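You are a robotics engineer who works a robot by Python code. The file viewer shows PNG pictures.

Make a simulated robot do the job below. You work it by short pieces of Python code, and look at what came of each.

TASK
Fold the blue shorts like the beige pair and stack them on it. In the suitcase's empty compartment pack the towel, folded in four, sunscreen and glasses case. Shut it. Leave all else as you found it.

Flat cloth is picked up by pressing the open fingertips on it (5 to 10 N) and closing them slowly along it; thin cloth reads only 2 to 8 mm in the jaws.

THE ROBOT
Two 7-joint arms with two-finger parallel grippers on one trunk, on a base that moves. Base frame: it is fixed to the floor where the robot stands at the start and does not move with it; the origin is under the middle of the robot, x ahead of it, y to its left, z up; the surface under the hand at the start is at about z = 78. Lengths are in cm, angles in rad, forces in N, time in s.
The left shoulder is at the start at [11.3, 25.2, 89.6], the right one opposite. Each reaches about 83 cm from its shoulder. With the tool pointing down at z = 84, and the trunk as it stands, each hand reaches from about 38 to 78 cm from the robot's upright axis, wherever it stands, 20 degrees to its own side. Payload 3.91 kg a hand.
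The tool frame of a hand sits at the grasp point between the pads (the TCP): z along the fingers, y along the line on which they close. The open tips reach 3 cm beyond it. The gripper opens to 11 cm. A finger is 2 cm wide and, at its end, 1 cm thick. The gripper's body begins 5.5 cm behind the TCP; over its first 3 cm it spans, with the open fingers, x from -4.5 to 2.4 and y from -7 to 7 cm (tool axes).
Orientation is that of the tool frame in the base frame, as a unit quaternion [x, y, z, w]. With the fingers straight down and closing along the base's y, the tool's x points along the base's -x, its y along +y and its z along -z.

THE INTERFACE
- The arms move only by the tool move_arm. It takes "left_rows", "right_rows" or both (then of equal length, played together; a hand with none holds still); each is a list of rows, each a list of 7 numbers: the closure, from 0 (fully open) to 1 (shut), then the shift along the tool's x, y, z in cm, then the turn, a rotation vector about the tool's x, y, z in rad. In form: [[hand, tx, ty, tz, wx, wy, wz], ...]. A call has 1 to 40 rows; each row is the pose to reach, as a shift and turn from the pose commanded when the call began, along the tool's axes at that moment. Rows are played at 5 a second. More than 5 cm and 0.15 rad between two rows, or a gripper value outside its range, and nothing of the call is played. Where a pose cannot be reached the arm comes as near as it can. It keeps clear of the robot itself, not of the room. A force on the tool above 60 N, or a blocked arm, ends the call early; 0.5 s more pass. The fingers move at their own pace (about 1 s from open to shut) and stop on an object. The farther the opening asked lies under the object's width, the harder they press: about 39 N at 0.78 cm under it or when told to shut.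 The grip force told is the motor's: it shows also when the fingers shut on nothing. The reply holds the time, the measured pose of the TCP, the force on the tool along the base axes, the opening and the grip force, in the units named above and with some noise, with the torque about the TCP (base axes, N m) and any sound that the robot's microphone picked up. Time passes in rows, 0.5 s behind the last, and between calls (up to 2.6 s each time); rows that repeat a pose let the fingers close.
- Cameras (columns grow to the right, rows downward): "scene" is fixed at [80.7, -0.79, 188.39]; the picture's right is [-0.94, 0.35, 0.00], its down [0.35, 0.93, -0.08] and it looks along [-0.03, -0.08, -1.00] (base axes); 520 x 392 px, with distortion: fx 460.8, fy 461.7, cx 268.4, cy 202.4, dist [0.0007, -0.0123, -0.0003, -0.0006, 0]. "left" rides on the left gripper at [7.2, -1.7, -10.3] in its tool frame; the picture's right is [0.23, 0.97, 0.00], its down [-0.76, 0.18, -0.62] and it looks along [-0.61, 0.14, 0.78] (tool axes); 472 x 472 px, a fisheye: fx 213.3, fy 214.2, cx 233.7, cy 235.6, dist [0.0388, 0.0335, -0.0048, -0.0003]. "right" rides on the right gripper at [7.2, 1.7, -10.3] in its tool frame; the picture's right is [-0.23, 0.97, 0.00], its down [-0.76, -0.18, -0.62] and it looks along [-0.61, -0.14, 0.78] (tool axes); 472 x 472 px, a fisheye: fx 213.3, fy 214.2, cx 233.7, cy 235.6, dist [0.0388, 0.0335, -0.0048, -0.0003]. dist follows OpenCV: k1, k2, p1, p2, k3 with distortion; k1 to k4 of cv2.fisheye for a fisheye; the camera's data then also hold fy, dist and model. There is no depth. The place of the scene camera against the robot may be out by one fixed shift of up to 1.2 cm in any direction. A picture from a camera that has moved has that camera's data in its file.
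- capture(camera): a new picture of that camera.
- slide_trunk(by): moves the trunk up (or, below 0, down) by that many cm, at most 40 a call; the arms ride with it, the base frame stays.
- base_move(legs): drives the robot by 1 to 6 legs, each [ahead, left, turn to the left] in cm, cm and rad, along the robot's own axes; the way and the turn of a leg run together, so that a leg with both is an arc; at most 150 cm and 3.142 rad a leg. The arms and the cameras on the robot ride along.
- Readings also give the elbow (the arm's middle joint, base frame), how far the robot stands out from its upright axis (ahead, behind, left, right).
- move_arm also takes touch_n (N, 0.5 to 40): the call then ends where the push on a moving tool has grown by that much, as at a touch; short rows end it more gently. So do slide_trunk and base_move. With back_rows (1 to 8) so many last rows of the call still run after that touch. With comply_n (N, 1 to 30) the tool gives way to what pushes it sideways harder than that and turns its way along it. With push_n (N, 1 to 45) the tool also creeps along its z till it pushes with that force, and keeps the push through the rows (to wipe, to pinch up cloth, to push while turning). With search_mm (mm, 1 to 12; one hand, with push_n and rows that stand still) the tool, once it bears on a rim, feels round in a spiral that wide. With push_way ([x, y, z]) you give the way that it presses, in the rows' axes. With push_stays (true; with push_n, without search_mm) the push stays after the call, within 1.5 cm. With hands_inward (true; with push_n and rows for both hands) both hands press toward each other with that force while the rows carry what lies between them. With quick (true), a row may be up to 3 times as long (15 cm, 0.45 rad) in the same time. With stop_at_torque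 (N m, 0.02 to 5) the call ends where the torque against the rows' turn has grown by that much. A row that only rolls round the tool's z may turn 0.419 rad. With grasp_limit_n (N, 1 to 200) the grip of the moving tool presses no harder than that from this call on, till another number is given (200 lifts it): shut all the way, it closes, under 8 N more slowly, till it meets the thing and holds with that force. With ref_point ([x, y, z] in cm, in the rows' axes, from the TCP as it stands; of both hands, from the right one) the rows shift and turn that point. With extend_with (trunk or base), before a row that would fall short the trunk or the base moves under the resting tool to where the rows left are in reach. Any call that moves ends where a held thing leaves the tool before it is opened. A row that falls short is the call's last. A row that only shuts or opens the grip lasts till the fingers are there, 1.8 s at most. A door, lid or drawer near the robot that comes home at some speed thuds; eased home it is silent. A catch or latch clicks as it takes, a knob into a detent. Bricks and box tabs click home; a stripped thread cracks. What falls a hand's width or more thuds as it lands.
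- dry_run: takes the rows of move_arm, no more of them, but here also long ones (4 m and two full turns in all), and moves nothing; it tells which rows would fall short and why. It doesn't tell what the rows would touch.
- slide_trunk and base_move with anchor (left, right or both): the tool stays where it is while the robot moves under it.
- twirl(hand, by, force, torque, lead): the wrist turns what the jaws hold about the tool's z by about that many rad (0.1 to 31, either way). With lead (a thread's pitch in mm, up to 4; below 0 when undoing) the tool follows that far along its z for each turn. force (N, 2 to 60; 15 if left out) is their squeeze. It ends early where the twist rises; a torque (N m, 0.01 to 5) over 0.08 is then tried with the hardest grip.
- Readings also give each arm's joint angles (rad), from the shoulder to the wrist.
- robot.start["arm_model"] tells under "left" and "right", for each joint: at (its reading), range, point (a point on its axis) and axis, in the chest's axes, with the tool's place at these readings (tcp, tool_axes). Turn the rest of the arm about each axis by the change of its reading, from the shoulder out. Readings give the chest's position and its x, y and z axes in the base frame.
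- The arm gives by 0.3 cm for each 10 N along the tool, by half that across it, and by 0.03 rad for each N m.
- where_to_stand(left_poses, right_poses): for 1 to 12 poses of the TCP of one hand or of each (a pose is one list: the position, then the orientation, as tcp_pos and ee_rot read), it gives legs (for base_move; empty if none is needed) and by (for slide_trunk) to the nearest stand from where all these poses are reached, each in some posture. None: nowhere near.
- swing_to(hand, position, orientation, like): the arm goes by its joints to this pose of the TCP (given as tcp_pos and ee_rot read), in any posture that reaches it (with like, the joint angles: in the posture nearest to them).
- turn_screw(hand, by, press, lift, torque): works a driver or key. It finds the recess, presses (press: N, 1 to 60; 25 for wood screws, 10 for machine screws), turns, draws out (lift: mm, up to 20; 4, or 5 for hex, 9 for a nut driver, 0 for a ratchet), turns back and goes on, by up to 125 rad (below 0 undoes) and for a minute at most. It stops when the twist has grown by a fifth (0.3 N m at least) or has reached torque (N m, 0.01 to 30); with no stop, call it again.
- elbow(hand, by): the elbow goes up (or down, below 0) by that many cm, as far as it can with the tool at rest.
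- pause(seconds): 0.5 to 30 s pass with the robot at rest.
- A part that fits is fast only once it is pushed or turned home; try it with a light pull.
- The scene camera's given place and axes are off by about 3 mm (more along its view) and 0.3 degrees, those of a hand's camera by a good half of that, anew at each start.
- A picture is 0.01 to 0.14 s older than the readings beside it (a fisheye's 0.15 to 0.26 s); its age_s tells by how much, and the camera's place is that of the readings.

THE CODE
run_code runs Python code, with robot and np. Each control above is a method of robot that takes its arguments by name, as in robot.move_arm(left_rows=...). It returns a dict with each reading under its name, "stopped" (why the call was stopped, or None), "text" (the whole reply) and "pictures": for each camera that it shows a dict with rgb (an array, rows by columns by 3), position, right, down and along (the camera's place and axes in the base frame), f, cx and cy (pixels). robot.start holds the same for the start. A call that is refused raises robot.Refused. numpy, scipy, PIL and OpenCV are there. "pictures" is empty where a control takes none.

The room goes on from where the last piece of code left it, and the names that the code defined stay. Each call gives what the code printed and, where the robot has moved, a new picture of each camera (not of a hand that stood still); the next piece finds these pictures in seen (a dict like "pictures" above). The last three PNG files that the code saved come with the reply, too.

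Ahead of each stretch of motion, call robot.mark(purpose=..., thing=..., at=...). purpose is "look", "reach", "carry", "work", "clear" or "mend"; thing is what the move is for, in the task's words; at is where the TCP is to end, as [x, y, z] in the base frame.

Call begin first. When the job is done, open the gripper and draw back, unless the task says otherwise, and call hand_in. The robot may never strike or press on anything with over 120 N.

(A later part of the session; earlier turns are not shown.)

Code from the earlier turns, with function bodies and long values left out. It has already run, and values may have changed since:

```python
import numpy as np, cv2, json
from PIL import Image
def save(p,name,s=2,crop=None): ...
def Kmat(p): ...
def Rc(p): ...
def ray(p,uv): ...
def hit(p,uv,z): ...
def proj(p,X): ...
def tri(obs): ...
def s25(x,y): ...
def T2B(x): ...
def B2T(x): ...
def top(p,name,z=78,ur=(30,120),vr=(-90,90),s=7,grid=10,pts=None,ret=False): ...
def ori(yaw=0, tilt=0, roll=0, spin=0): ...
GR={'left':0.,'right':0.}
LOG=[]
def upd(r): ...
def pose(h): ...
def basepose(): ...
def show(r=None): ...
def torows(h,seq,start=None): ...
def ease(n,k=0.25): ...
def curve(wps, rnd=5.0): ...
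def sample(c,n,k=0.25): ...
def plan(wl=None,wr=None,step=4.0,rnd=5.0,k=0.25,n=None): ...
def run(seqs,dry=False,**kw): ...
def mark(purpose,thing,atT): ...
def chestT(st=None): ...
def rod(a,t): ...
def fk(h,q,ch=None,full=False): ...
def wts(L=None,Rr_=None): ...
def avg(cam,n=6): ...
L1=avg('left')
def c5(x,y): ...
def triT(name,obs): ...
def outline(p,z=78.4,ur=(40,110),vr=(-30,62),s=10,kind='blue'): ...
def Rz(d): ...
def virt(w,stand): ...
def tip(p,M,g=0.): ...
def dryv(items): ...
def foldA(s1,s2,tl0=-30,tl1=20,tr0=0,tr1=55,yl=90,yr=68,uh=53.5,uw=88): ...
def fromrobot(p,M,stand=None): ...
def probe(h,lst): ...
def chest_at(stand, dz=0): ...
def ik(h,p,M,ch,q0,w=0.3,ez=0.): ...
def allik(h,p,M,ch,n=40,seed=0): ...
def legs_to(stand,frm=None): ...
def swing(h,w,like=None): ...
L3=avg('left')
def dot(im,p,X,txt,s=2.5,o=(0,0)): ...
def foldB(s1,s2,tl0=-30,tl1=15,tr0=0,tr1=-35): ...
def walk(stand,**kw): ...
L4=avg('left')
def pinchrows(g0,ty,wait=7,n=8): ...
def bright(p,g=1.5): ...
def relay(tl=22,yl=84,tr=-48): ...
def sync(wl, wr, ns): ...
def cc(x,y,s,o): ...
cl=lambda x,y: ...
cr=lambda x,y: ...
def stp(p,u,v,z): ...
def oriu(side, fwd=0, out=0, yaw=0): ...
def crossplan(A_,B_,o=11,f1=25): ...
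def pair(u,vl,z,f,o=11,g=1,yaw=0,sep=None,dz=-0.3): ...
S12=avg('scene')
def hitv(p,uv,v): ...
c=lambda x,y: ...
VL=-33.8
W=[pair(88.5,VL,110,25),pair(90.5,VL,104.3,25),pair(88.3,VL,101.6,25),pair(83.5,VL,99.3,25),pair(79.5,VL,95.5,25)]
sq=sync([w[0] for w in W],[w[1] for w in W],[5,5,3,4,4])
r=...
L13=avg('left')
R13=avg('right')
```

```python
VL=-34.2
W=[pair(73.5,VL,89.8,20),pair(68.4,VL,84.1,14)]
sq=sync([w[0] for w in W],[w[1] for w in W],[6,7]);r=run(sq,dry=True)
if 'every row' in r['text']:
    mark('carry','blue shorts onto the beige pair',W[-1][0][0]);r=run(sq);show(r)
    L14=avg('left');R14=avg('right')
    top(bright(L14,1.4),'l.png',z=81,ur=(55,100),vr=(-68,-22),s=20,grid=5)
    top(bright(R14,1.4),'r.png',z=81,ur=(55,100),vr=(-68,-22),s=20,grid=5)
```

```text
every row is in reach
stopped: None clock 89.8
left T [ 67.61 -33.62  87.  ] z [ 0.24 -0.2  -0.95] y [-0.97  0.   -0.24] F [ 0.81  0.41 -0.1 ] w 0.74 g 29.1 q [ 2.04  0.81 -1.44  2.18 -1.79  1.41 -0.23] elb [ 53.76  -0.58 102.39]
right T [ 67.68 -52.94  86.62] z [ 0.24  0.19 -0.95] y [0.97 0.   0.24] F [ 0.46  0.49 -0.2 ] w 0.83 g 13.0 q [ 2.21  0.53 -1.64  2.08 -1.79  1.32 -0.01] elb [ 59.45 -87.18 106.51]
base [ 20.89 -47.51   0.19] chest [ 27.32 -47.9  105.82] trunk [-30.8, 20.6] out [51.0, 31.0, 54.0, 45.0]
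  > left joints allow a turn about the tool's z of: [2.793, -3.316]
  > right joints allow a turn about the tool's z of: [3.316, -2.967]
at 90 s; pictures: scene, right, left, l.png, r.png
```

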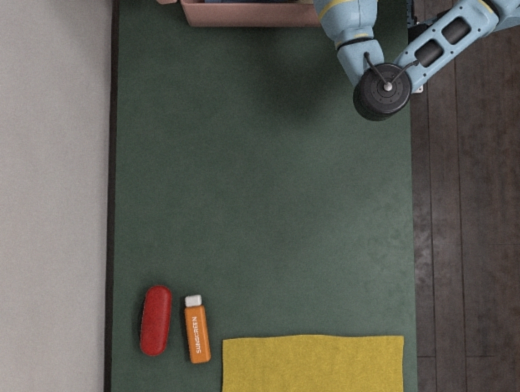

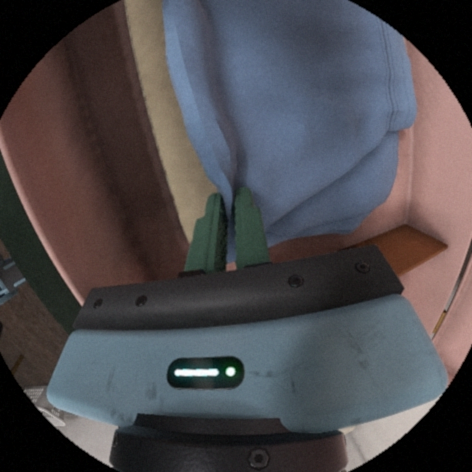

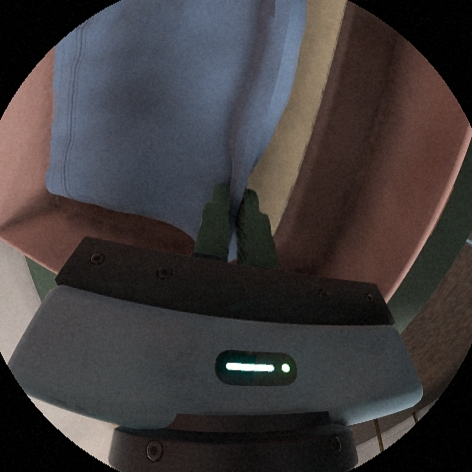

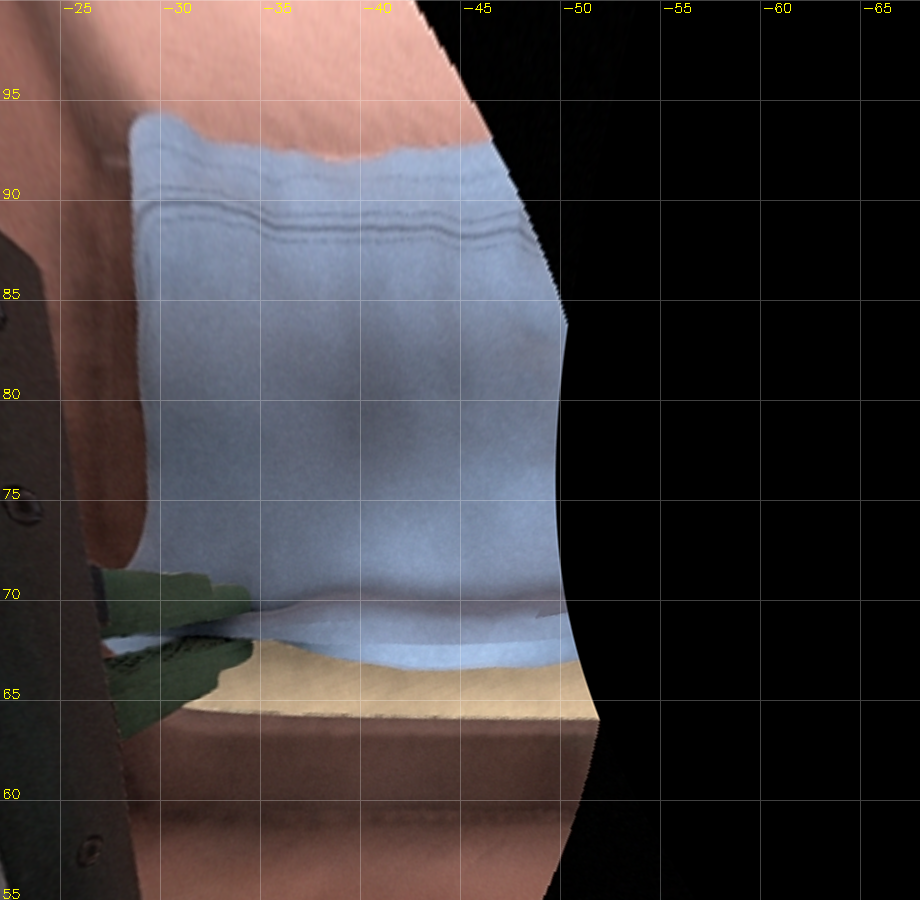

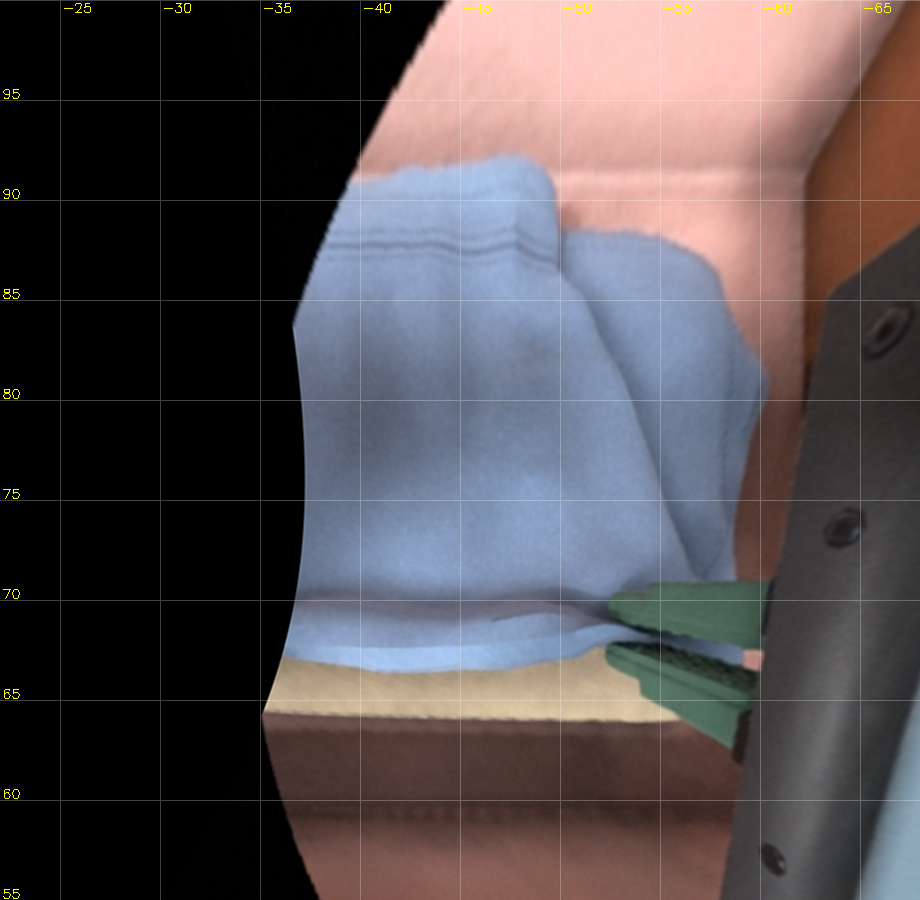

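```python
def stretch(p,crop,s,name):
    im=p['rgb'][crop[1]:crop[3],crop[0]:crop[2]].astype(float);lo,hi=np.percentile(im,1),np.percentile(im,99.5)
    save(np.clip((im-lo)/(hi-lo)*255,0,255).astype(np.uint8),name,s)
R14=avg('right',16);L14=avg('left',16)
stretch(R14,(220,80,430,270),6,'r.png');stretch(L14,(30,0,310,240),4.5,'l.png')
```

```text
at 90 s; pictures: r.png, l.png
```

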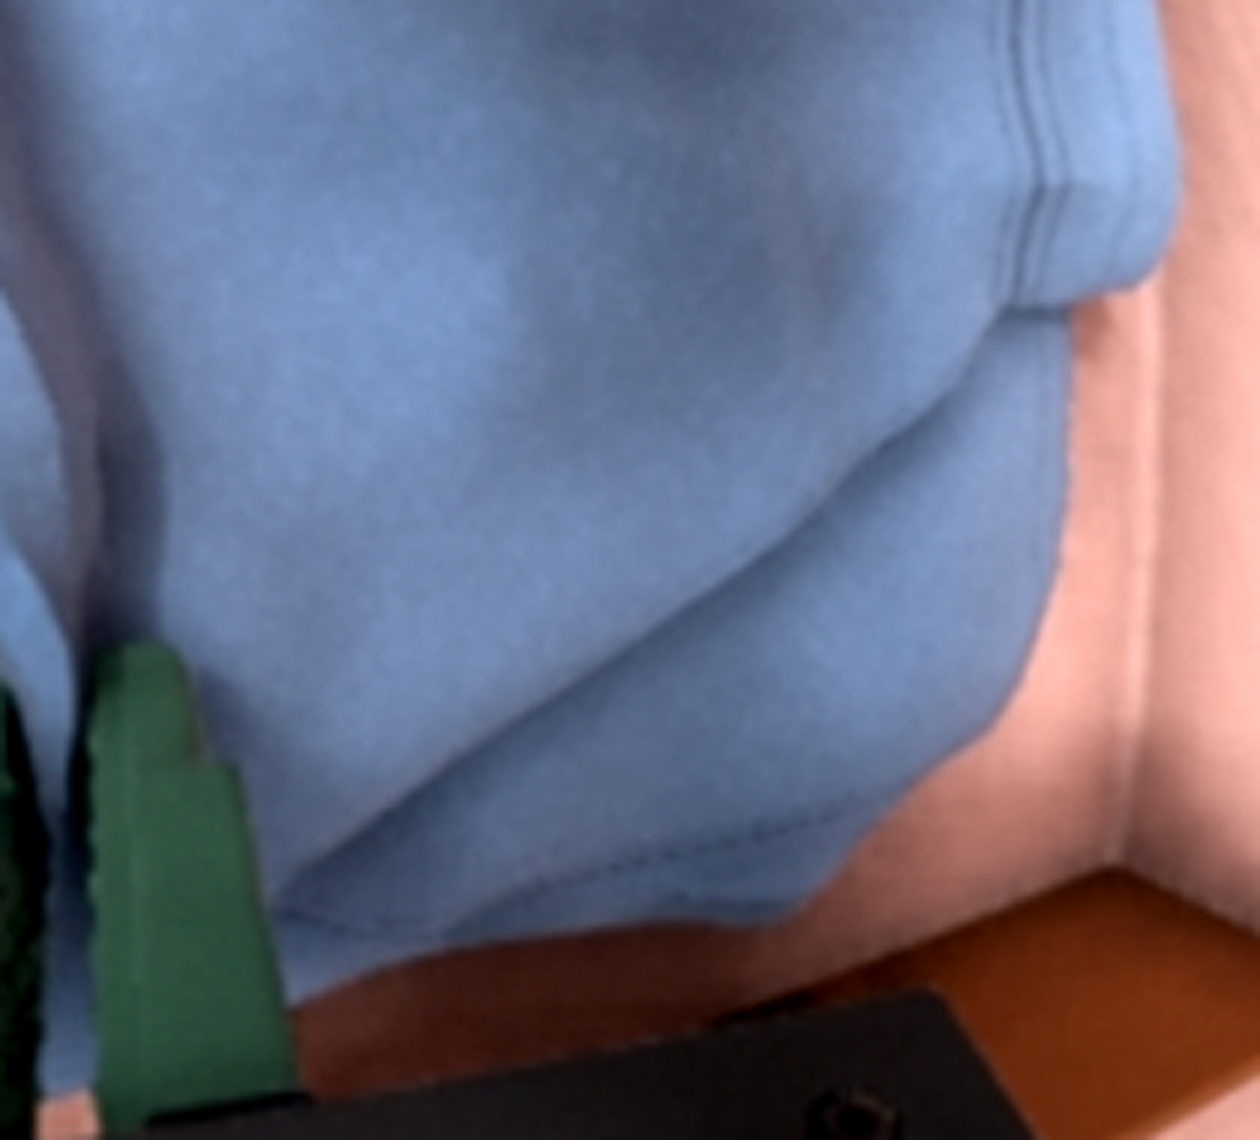

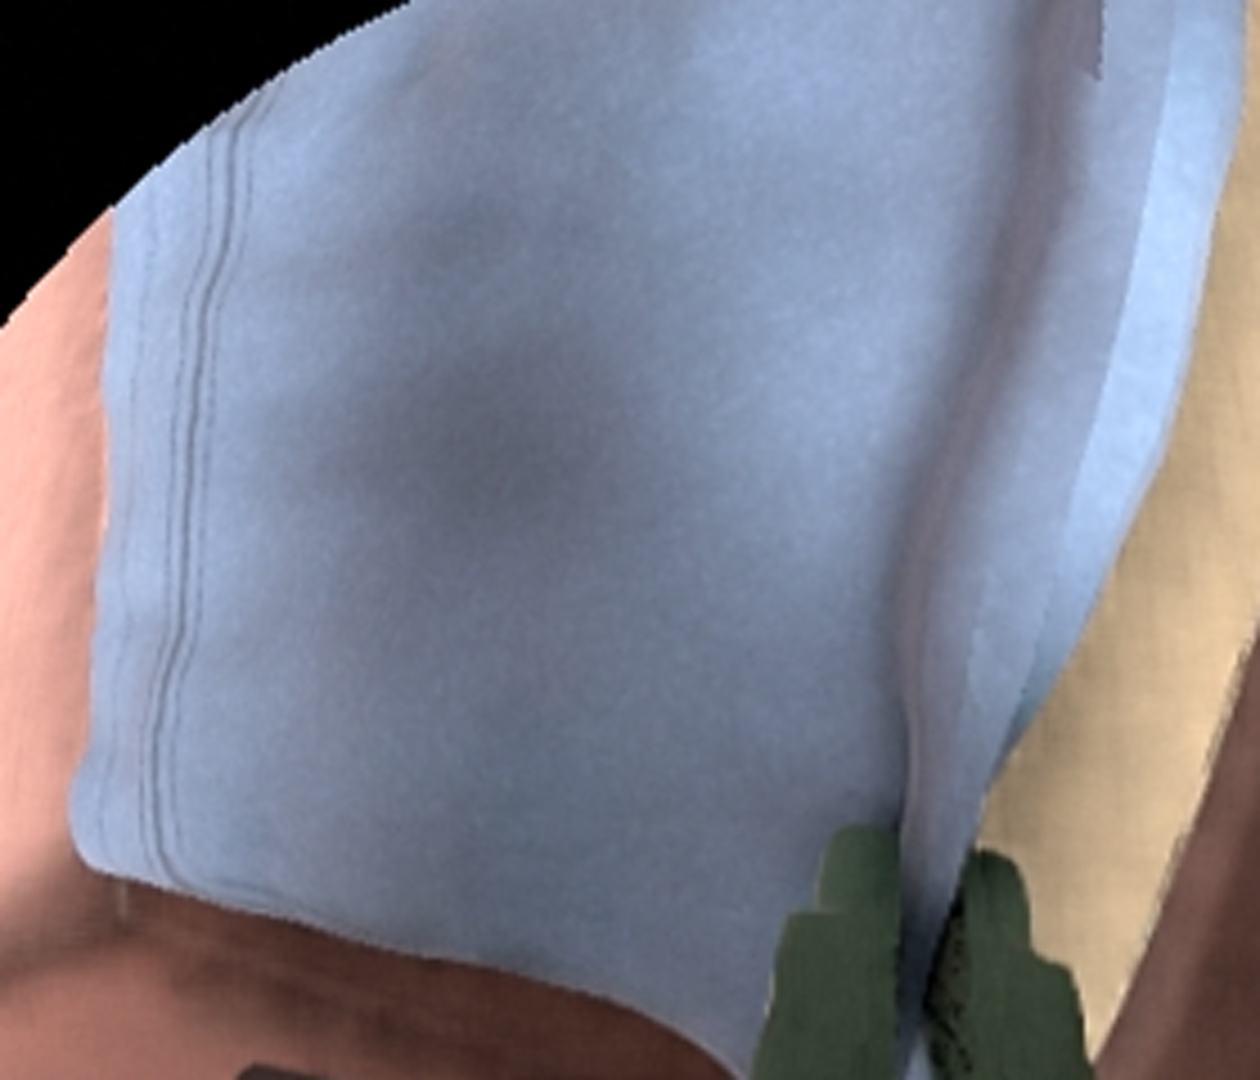

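```python
GT=1-5.4/11
W=[pair(68.0,VL,84.3,13,g=0.7),pair(67.2,VL,86.5,11,g=GT),pair(71,-31,95,5,g=GT,sep=21.5),pair(73,-28.5,97,0,o=8,g=GT,sep=24.5,dz=0)]
sq=sync([w[0] for w in W],[w[1] for w in W],[3,3,5,3]);r=run(sq,dry=True)
if 'every row' in r['text']:
    mark('clear','blue shorts',W[-1][0][0]);r=run(sq);show(r)
    L15=avg('left');R15=avg('right')
    top(bright(L15,1.3),'l.png',z=81,ur=(55,100),vr=(-68,-22),s=20,grid=5)
    top(bright(R15,1.3),'r.png',z=81,ur=(55,100),vr=(-68,-22),s=20,grid=5)
```

```text
every row is in reach
stopped: None clock 93.1
left T [ 73.01 -28.05 100.02] z [-0.   -0.14 -0.99] y [-1.   -0.    0.01] F [-0.02  0.63  0.  ] w 5.35 g 0.2 q [ 2.27  0.73 -1.31  1.71 -1.35  1.77 -0.54] elb [ 55.07  -2.44 108.69]
right T [ 73.01 -53.43 100.04] z [ 0.    0.14 -0.99] y [ 1. -0. -0.] F [-0.29  0.21 -0.2 ] w 5.44 g 0.0 q [ 2.39  0.41 -1.47  1.59 -1.3   1.62 -0.34] elb [ 59.93 -83.38 112.5 ]
base [ 20.88 -47.52   0.19] chest [ 27.32 -47.88 105.8 ] trunk [-30.8, 20.6] out [58.0, 31.0, 53.0, 42.0]
  > left joints allow a turn about the tool's z of: [2.443, -3.665]
  > right joints allow a turn about the tool's z of: [3.665, -2.618]
at 93 s; pictures: scene, right, left, l.png, r.png
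```

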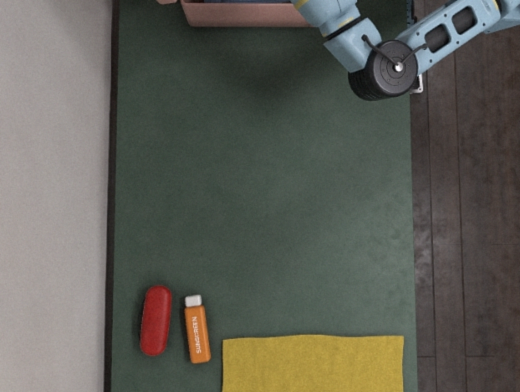

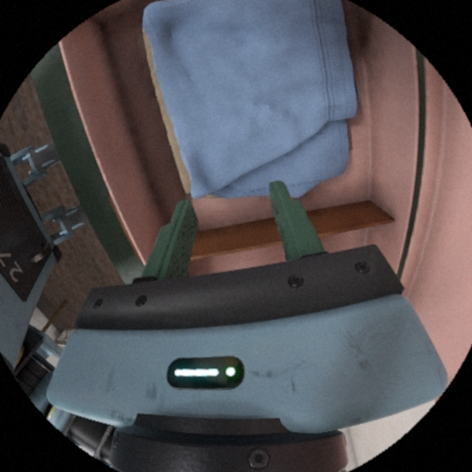

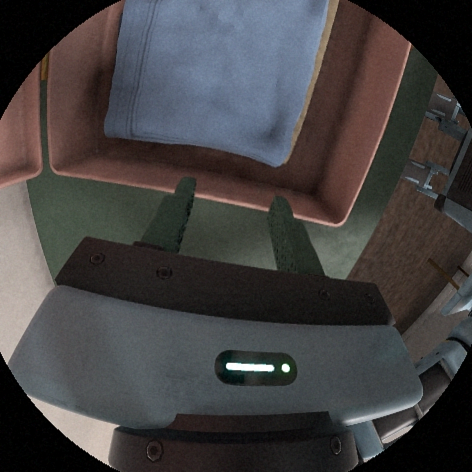

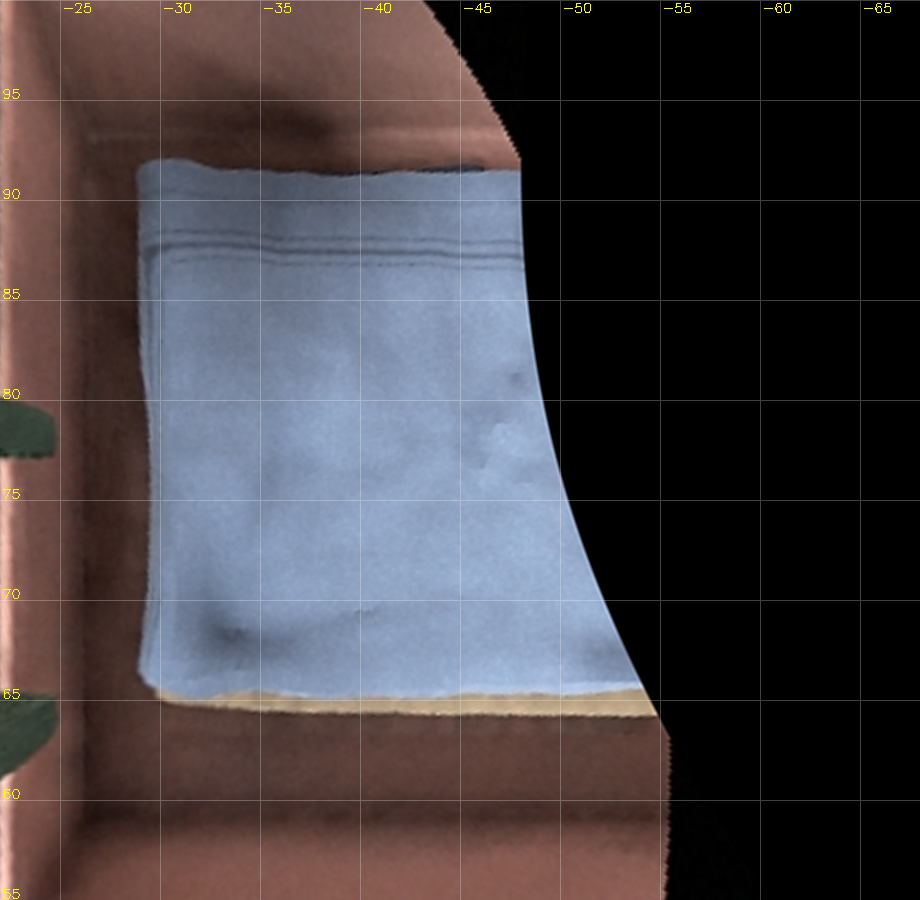

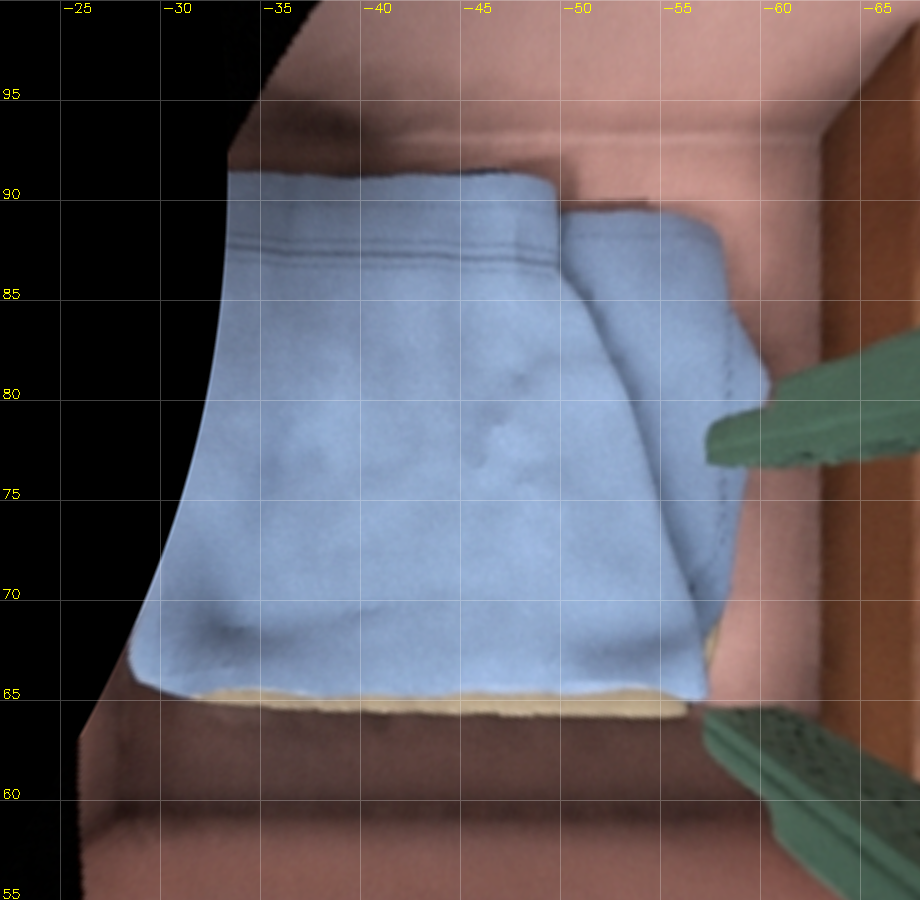

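```python
tiles=[]
for i,r in enumerate(LOG):
    for cam,p in r.get('pictures',{}).items():
        if cam=='scene': continue
        uv=proj(p,T2B([[52,108,80],[52,108,100]]))
        ok=[(np.hypot(a-234,b-236)<245 and (b<235 or a<25 or a>450)) for a,b in uv]
        if all(ok): print(i,cam,uv.round());tiles.append((p,uv))
for p in(L1,L3,L4):
    tiles.append((p,proj(p,T2B([[52,108,80],[52,108,100]]))))
ims=[]
for p,uv in tiles[-6:]:
    im=p['rgb'].copy()
    for a,b in uv: cv2.circle(im,(int(a),int(b)),4,(255,0,0),-1)
    ims.append(im)
while len(ims)%3: ims.append(np.zeros_like(ims[0]))
Image.fromarray(np.vstack([np.hstack(ims[i:i+3]) for i in range(0,len(ims),3)])).save('s.png')
```

```text
at 93 s; pictures: s.png
```

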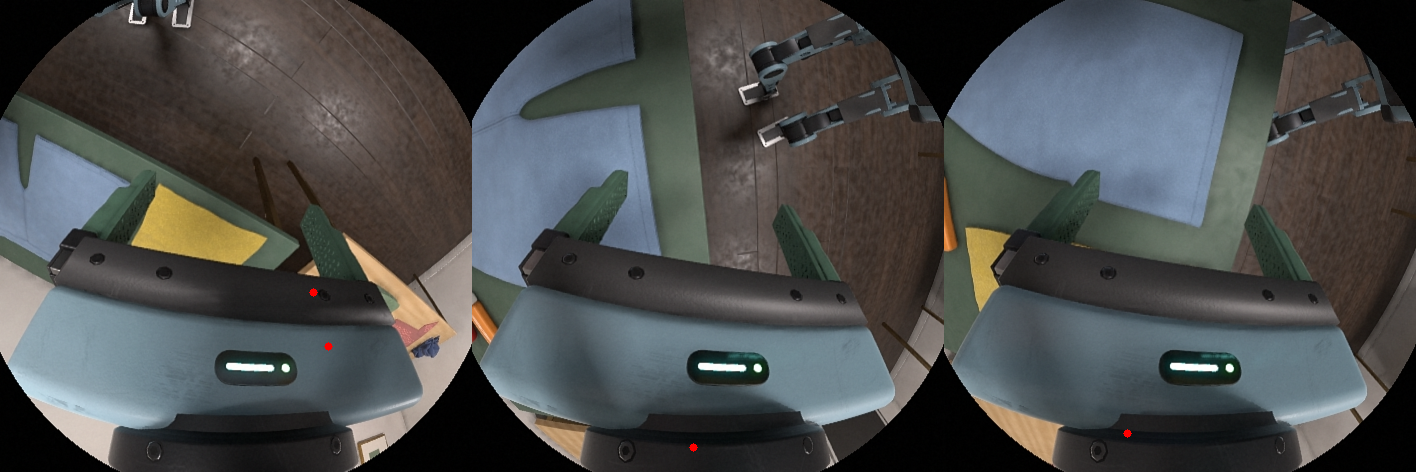

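```python
T1=(16,52,0)
mark('reach','towel',[68,71.3,100])
r=walk(T1);show(r)
L16=avg('left');R16=avg('right')
top(L16,'l.png',z=78.3,ur=(38,95),vr=(40,115),s=14,grid=5);top(R16,'r.png',z=78.3,ur=(38,110),vr=(25,75),s=14,grid=5)
```

```text
stopped: None clock 102.2
left T [ 66.17  72.21 100.  ] z [-0.   -0.14 -0.99] y [-1.   -0.03  0.  ] F [-0.21  0.56 -0.2 ] w 5.35 g 0.2 q [ 2.27  0.73 -1.31  1.71 -1.35  1.77 -0.54] elb [ 47.64  97.47 108.69]
right T [ 66.71  46.88 100.  ] z [-0.    0.14 -0.99] y [1.   0.02 0.  ] F [-0.5  -0.08  0.  ] w 5.44 g 0.1 q [ 2.39  0.41 -1.47  1.59 -1.3   1.62 -0.34] elb [ 54.42  16.61 112.42]
base [14.62 51.    1.45] chest [ 20.95  51.38 105.78] trunk [-30.9, 20.5] out [58.0, 31.0, 53.0, 42.0]
at 102 s; pictures: scene, right, left, l.png, r.png
```

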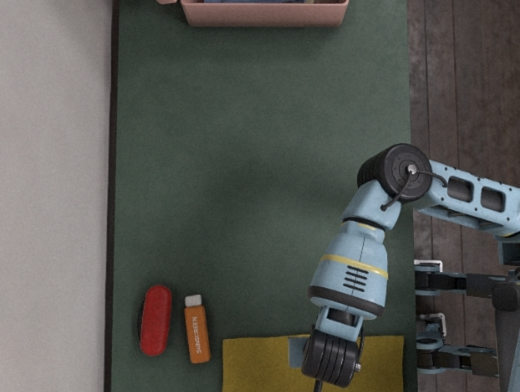

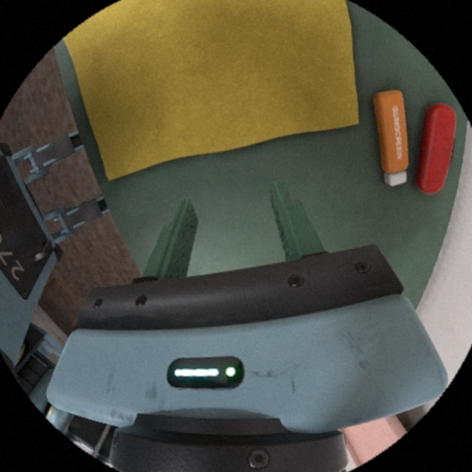

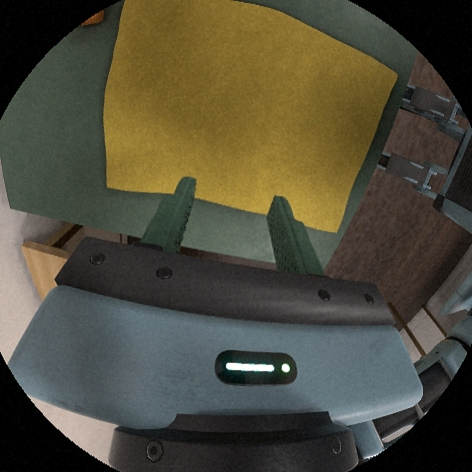

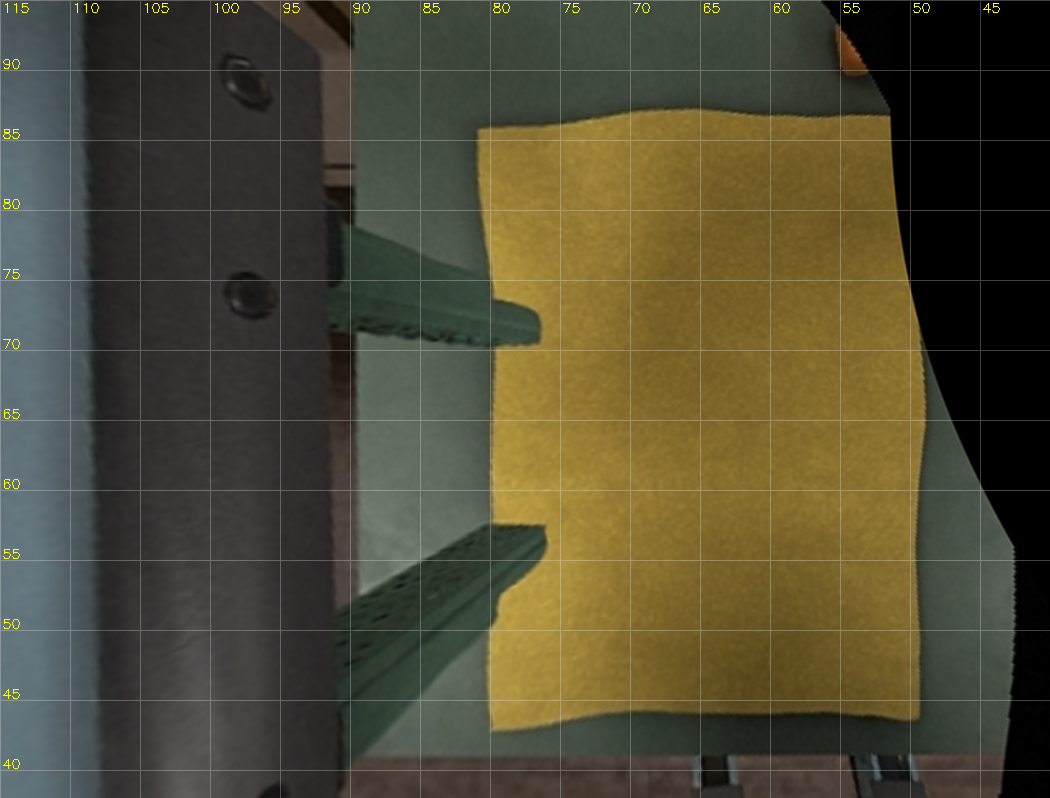

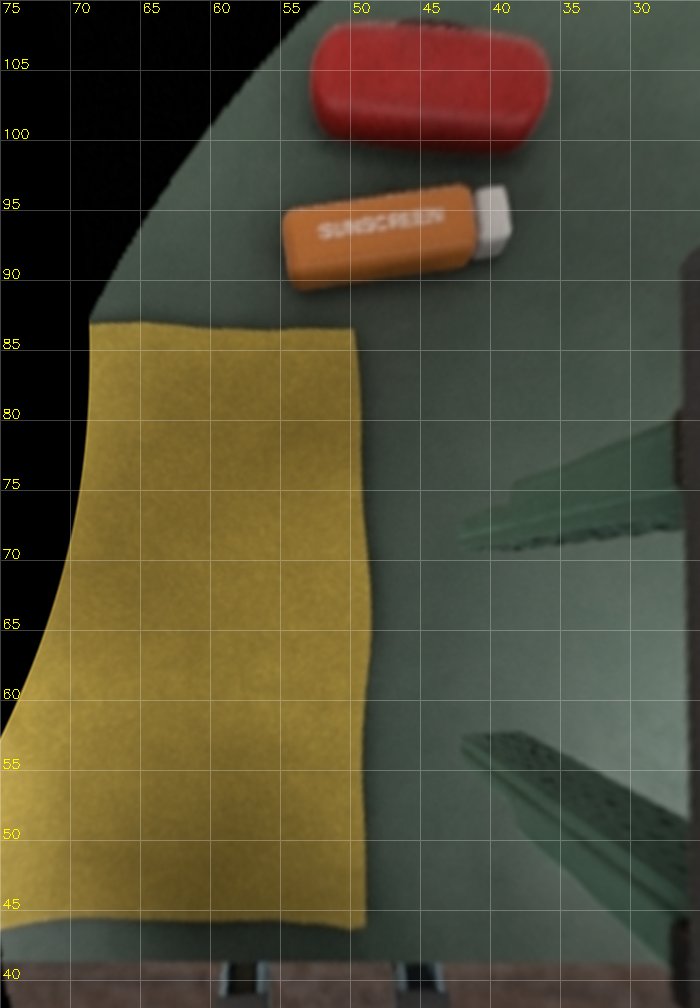

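```python
wl=[tip([65,76.6,88],oriu(90,0,7,1),GT),tip([64.6,77.2,79.7],oriu(90,0,6,1),GT)]
wr=[tip([65.4,51,88],oriu(-90,0,-7,1),GT),tip([65.1,51.5,79.7],oriu(-90,0,-6,1),GT)]
sq=plan(wl=wl,wr=wr,step=2.8,k=0.35);r=run(sq,dry=True)
if 'every row' in r['text']:
    mark('reach','towel',wl[-1][0]);r=run(sq);show(r)
    mark('work','pinch the towel',[64.6,77.4,81.2])
    r=upd(robot.move_arm(left_rows=pinchrows(GT,0,wait=6,n=8),right_rows=pinchrows(GT,0,wait=6,n=8),push_n=7));GR['left']=GR['right']=1.;show(r)
    for h in('left','right'):
        p,M=pose(h);print(h,'tip',p+3*M[:,2])
```

```text
every row is in reach
stopped: None clock 104.7
left T [64.62 77.5  82.61] z [-0.   -0.11 -0.99] y [-1.   -0.02  0.  ] F [-0.21  0.56  0.1 ] w 5.35 g 0.0 q [ 1.98  0.92 -1.45  1.87 -1.61  1.51 -0.64] elb [ 43.45 101.9  101.29]
right T [65.07 51.23 82.65] z [-0.    0.1  -0.99] y [1.   0.02 0.  ] F [-0.57  0.11  0.5 ] w 5.44 g 0.1 q [ 2.15  0.31 -1.66  1.65 -1.55  1.38 -0.22] elb [ 56.18  19.93 104.4 ]
base [14.62 51.01  1.45] chest [ 20.93  51.4  105.76] trunk [-30.9, 20.5] out [56.0, 31.0, 57.0, 38.0]
  > left joints allow a turn about the tool's z of: [2.269, -3.665]
  > right joints allow a turn about the tool's z of: [3.142, -2.793]
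stopped: None clock 113.2
left T [64.56 77.32 81.57] z [ 0.01 -0.1  -0.99] y [-1.   -0.02 -0.01] F [-0.29  1.07  5.6 ] w 0.61 g 7.9 q [ 1.96  0.92 -1.45  1.87 -1.64  1.49 -0.64] elb [ 43.46 101.81 100.71]
right T [65.07 51.45 81.14] z [ 0.    0.11 -0.99] y [1.   0.02 0.  ] F [-0.17  1.32  7.5 ] w 0.43 g 39.2 q [ 2.12  0.3  -1.67  1.64 -1.58  1.35 -0.22] elb [ 56.13  20.02 103.4 ]
base [14.62 51.01  1.45] chest [ 20.85  51.38 105.78] trunk [-30.9, 20.5] out [56.0, 32.0, 57.0, 38.0]
  > left joints allow a turn about the tool's z of: [2.269, -3.665]
  > right joints allow a turn about the tool's z of: [3.142, -2.793]
left tip [64.59 77.01 78.59]
right tip [65.08 51.78 78.16]
at 113 s; pictures: scene, right, left
```

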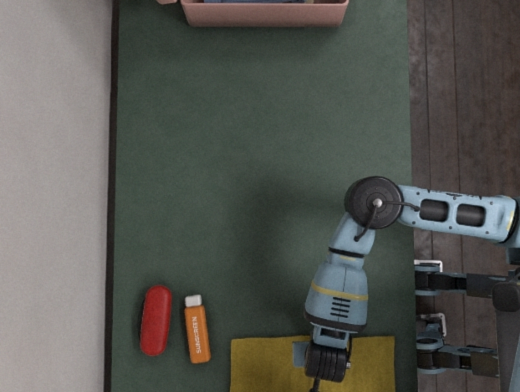

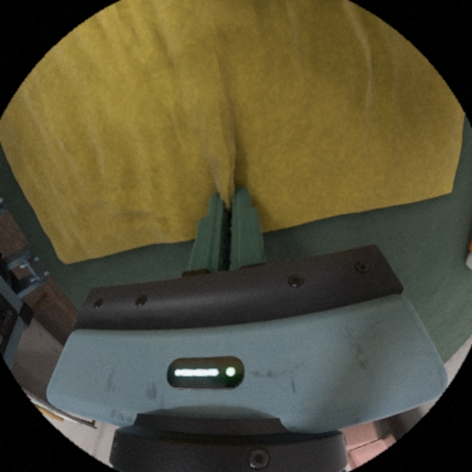

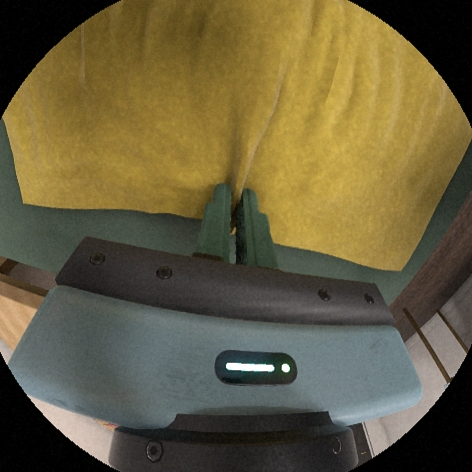

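```python
SEP=25.1
W=[pair(64.8,76.9,86,2,o=6,yaw=1,dz=-0.4),pair(66,75.5,96,10,o=6,yaw=0.5,dz=-0.4),pair(73,67,102.5,20,o=6,dz=-0.4),pair(82,58.5,101,25,o=6,dz=-0.4)]
sq=sync([w[0] for w in W],[w[1] for w in W],[5,5,6,7]);r=run(sq,dry=True)
if 'every row' in r['text']:
    mark('work','fold the towel in half',W[-1][0][0]);r=run(sq);show(r)
    S17=avg('scene');save(bright(S17),'s.png',5,(150,220,370,392))
```

```text
every row is in reach
stopped: None clock 118.3
left T [ 80.89  58.85 103.23] z [ 0.41 -0.1  -0.91] y [-0.91 -0.   -0.41] F [-0.15 -0.16 -0.4 ] w 0.56 g 5.8 q [ 2.33  0.26 -1.36  1.22 -1.77  1.53 -0.66] elb [ 53.99  83.19 111.3 ]
right T [ 80.79  33.07 102.96] z [ 0.42  0.1  -0.9 ] y [0.91 0.   0.42] F [-0.42  0.27 -0.6 ] w 0.41 g 38.9 q [ 2.4   0.62 -1.5   1.44 -1.66  1.46 -0.73] elb [ 51.69  10.15 112.21]
base [14.62 51.01  1.45] chest [ 20.93  51.37 105.82] trunk [-30.9, 20.5] out [69.0, 31.0, 38.0, 49.0]
  > left joints allow a turn about the tool's z of: [2.269, -3.665]
  > right joints allow a turn about the tool's z of: [3.665, -2.269]
at 119 s; pictures: scene, right, left, s.png
```

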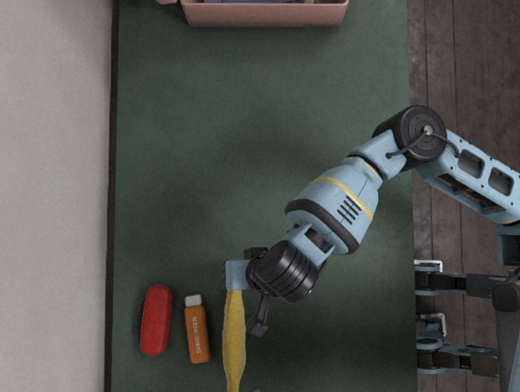

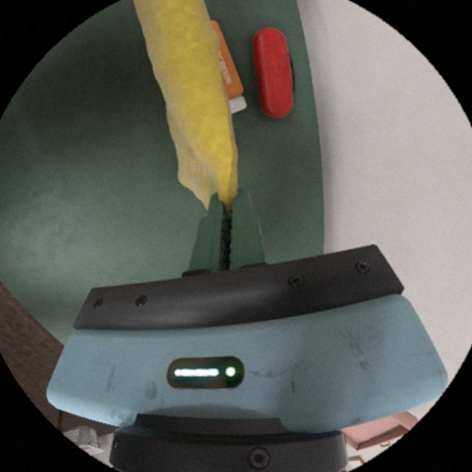

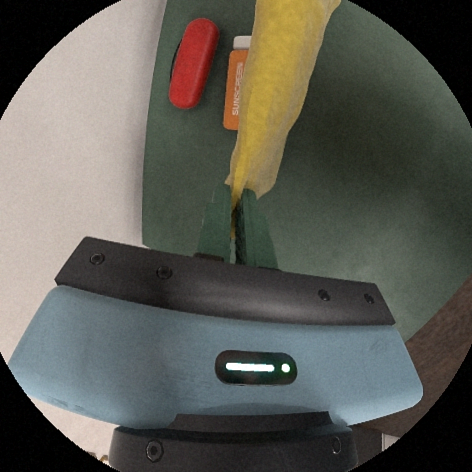

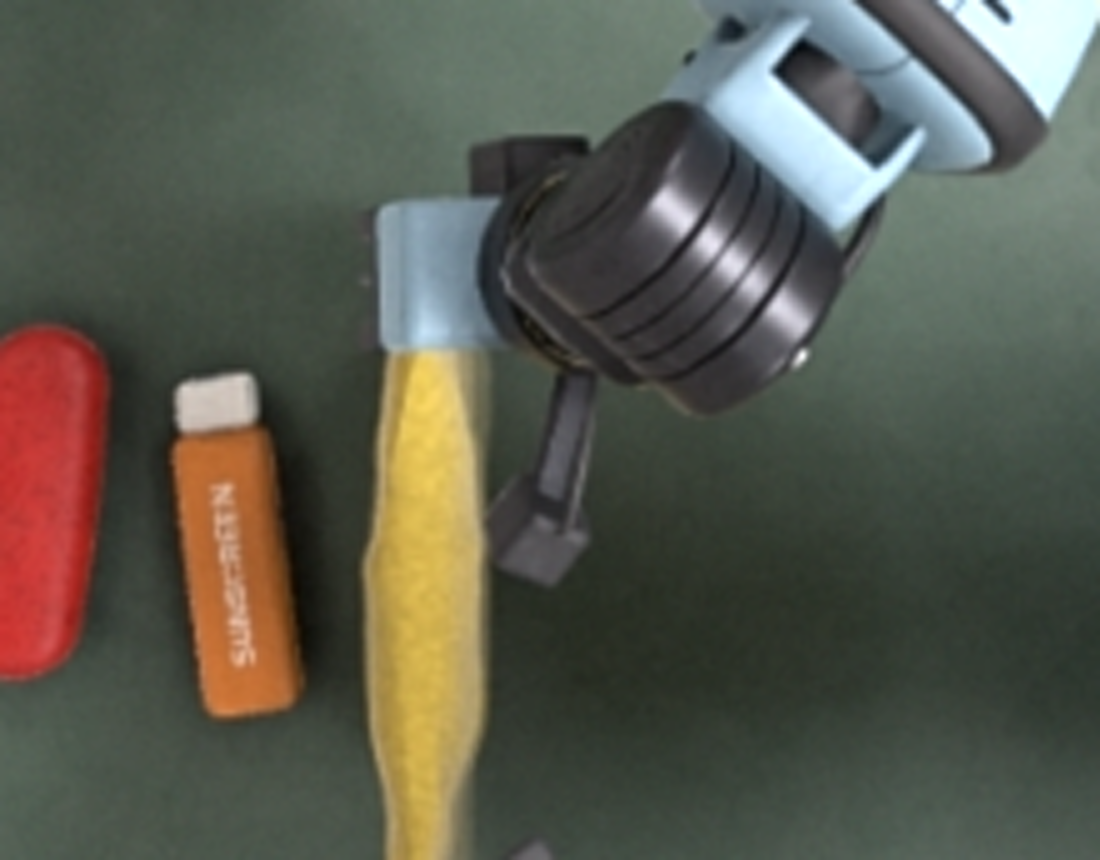

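```python
k=dict(o=6,dz=-0.4)
W=[pair(77,58.5,98.4,25,**k),pair(71.5,58.5,96.4,26,**k),pair(63,58.5,88.6,29,**k),pair(55.5,58.5,81,30,**k)]
sq=sync([w[0] for w in W],[w[1] for w in W],[3,3,6,7]);r=run(sq,dry=True)
if 'every row' in r['text']:
    mark('work','fold the towel in half',W[-1][0][0]);r=run(sq);show(r)
    S18=avg('scene');top(bright(S18,1.3),'s.png',z=78.6,ur=(42,100),vr=(20,65),s=18,grid=5)
```

```text
right hand would fall short: row 16, 17, 18, 19 (row 16: joint 4 at its end (1 is at the shoulder); short by 0.9 cm and 0.0 rad; the last pose is in reach with the trunk moved by 10.0 cm; with extend_with the robot looks for a place from which the rows are in reach)
at 122 s; pictures: scene
```

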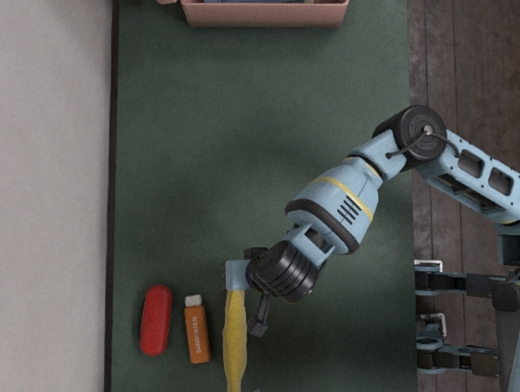

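```python
for f,ue in((22,56.5),(18,56.5),(14,56.5)):
    W=[pair(77.6,59.5,98.4,25,**k),pair(72.3,59.5,96.4,25,**k),pair(64,59.5,88.6,(25+f)/2,**k),pair(ue,59.5,81,f,**k)]
    sq=sync([w[0] for w in W],[w[1] for w in W],[3,3,6,7]);r=run(sq,dry=True)
    if 'every row' in r['text']: break
print(f)
if 'every row' in r['text']:
    mark('work','fold the towel in half',W[-1][0][0]);r=run(sq);show(r)
    S18=avg('scene');top(bright(S18,1.3),'s.png',z=78.6,ur=(42,100),vr=(20,65),s=18,grid=5)
```

```text
every row is in reach
22
stopped: None clock 126.1
left T [55.41 59.76 83.64] z [ 0.38 -0.11 -0.92] y [-0.93 -0.   -0.38] F [ 0.13 -0.06  0.1 ] w 0.56 g 6.3 q [ 2.01  0.56 -1.57  2.34 -2.11  1.56  0.16] elb [ 50.9   92.63 100.62]
right T [55.28 34.2  83.5 ] z [ 0.37  0.1  -0.92] y [ 0.93 -0.    0.38] F [-0.32 -0.01  0.2 ] w 0.41 g 39.6 q [ 2.13  0.95 -1.72  2.5  -2.09  1.4   0.05] elb [ 45.89   1.62 104.  ]
base [14.62 51.01  1.45] chest [ 20.9   51.38 105.88] trunk [-30.9, 20.5] out [44.0, 31.0, 46.0, 57.0]
  > left joints allow a turn about the tool's z of: [3.665, -3.142]
  > right joints allow a turn about the tool's z of: [3.316, -3.316]
at 126 s; pictures: scene, right, left, s.png
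```

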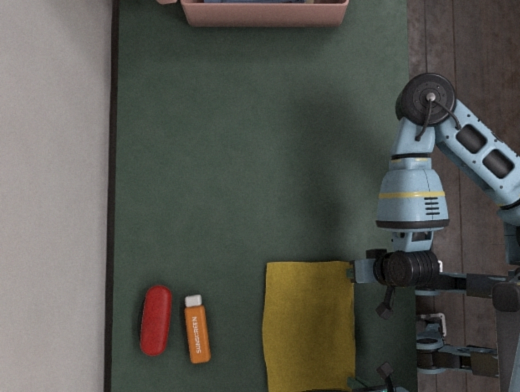

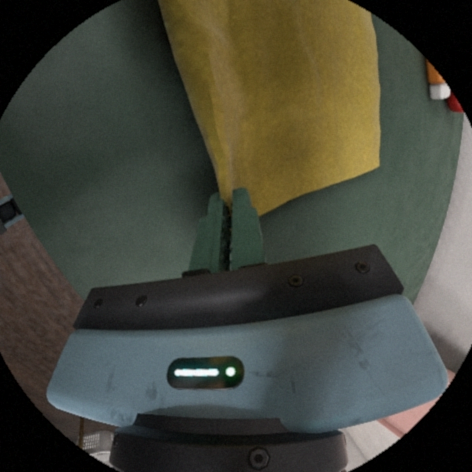

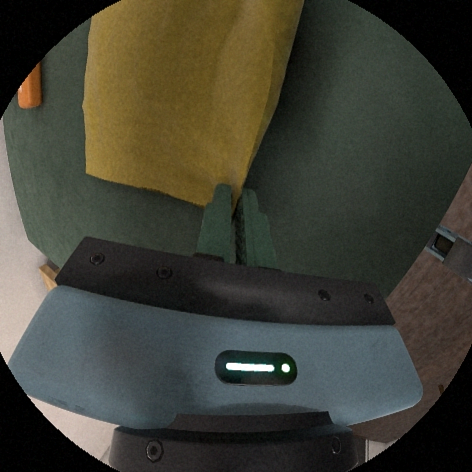

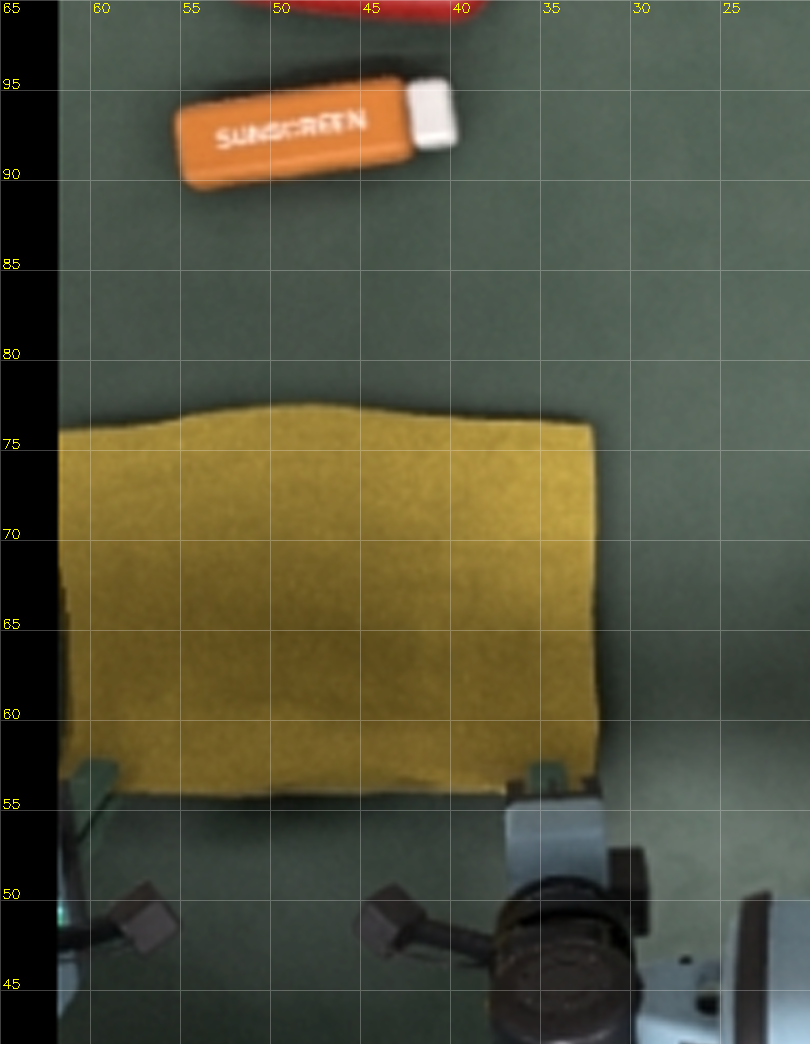

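```python
def pair2(u,v,z,f,ol,orr,yaw,sep,g,dz=-0.4):
    d=np.array([np.sin(np.radians(yaw)),-np.cos(np.radians(yaw)),0])*sep/2;c=np.array([u,v,z],float)
    return tip(c-d,oriu(90,f,ol,yaw),g),tip(c+d+[0,0,dz],oriu(-90,f,-orr,yaw),g)
W=[pair2(56.2,46.95,81.3,22,6,6,0,25.1,0.7),pair2(56,46.95,84,19,6,6,0,25.1,GT),pair2(61,47,89,9,13,10,40,22,GT),pair2(65.5,47,86,0,22,14,90,16,GT)]
sq=sync([w[0] for w in W],[w[1] for w in W],[3,3,7,9]);r=run(sq,dry=True)
B2=(19,-76,0)
print('whole:');A2=tuple(basepose())
it=[(A2,*W[2]),(A2,*W[3]),(A2,*pair2(65.5,47,78.6,0,22,14,90,16,1)),(A2,*pair2(65.5,47,92,0,22,14,90,15.3,1)),(A2,*pair2(68,49,102,8,21,16,45,15.3,1)),(A2,*pair2(74,51,108,15,19,19,0,15.3,1))]
it+=[(B2,*pair2(83,-76.2,96,20,19,19,0,15.3,1)),(B2,*pair2(75,-76.2,92,15,19,19,0,15.3,1)),(B2,*pair2(64.5,-76.2,83.5,8,19,19,0,15.3,1))]
r2=dryv(it)
```

```text
every row is in reach
whole:
every row is in reach
at 126 s; pictures: scene
```

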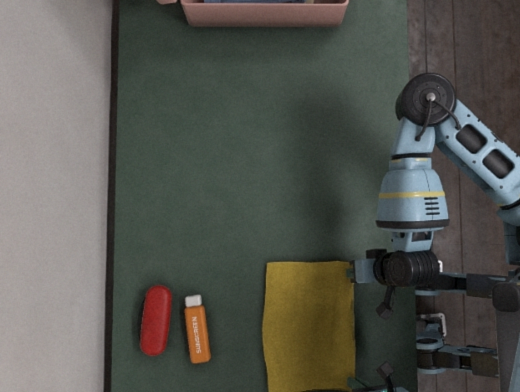

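```python
mark('reach','towel, second middle line',W[-1][0][0]);r=run(sq);show(r)
L19=avg('left');R19=avg('right');S19=avg('scene')
top(bright(L19,1.2),'l.png',z=78.6,ur=(48,84),vr=(26,68),s=22,grid=5);top(bright(R19,1.2),'r.png',z=78.6,ur=(48,84),vr=(26,68),s=22,grid=5)
```

```text
stopped: None clock 131.2
left T [56.4  47.03 88.81] z [ 0.38  0.   -0.93] y [-0. -1. -0.] F [-0.55  0.33 -0.3 ] w 5.36 g 0.0 q [ 2.19  0.08 -1.55  1.97 -1.9   1.69  1.84] elb [ 55.21  77.26 106.03]
right T [74.3  46.91 88.4 ] z [-0.24  0.   -0.97] y [-0.  1.  0.] F [-0.16  0.15  0.  ] w 5.42 g 0.1 q [ 2.2   0.14 -1.59  0.98 -1.33  1.75 -2.26] elb [ 56.68  25.46 106.09]
base [14.62 51.01  1.45] chest [ 20.95  51.37 105.67] trunk [-30.9, 20.5] out [70.0, 31.0, 32.0, 33.0]
  > left joints allow a turn about the tool's z of: [4.887, -1.222]
  > right joints allow a turn about the tool's z of: [5.411, -0.698]
at 131 s; pictures: scene, right, left, l.png, r.png
```

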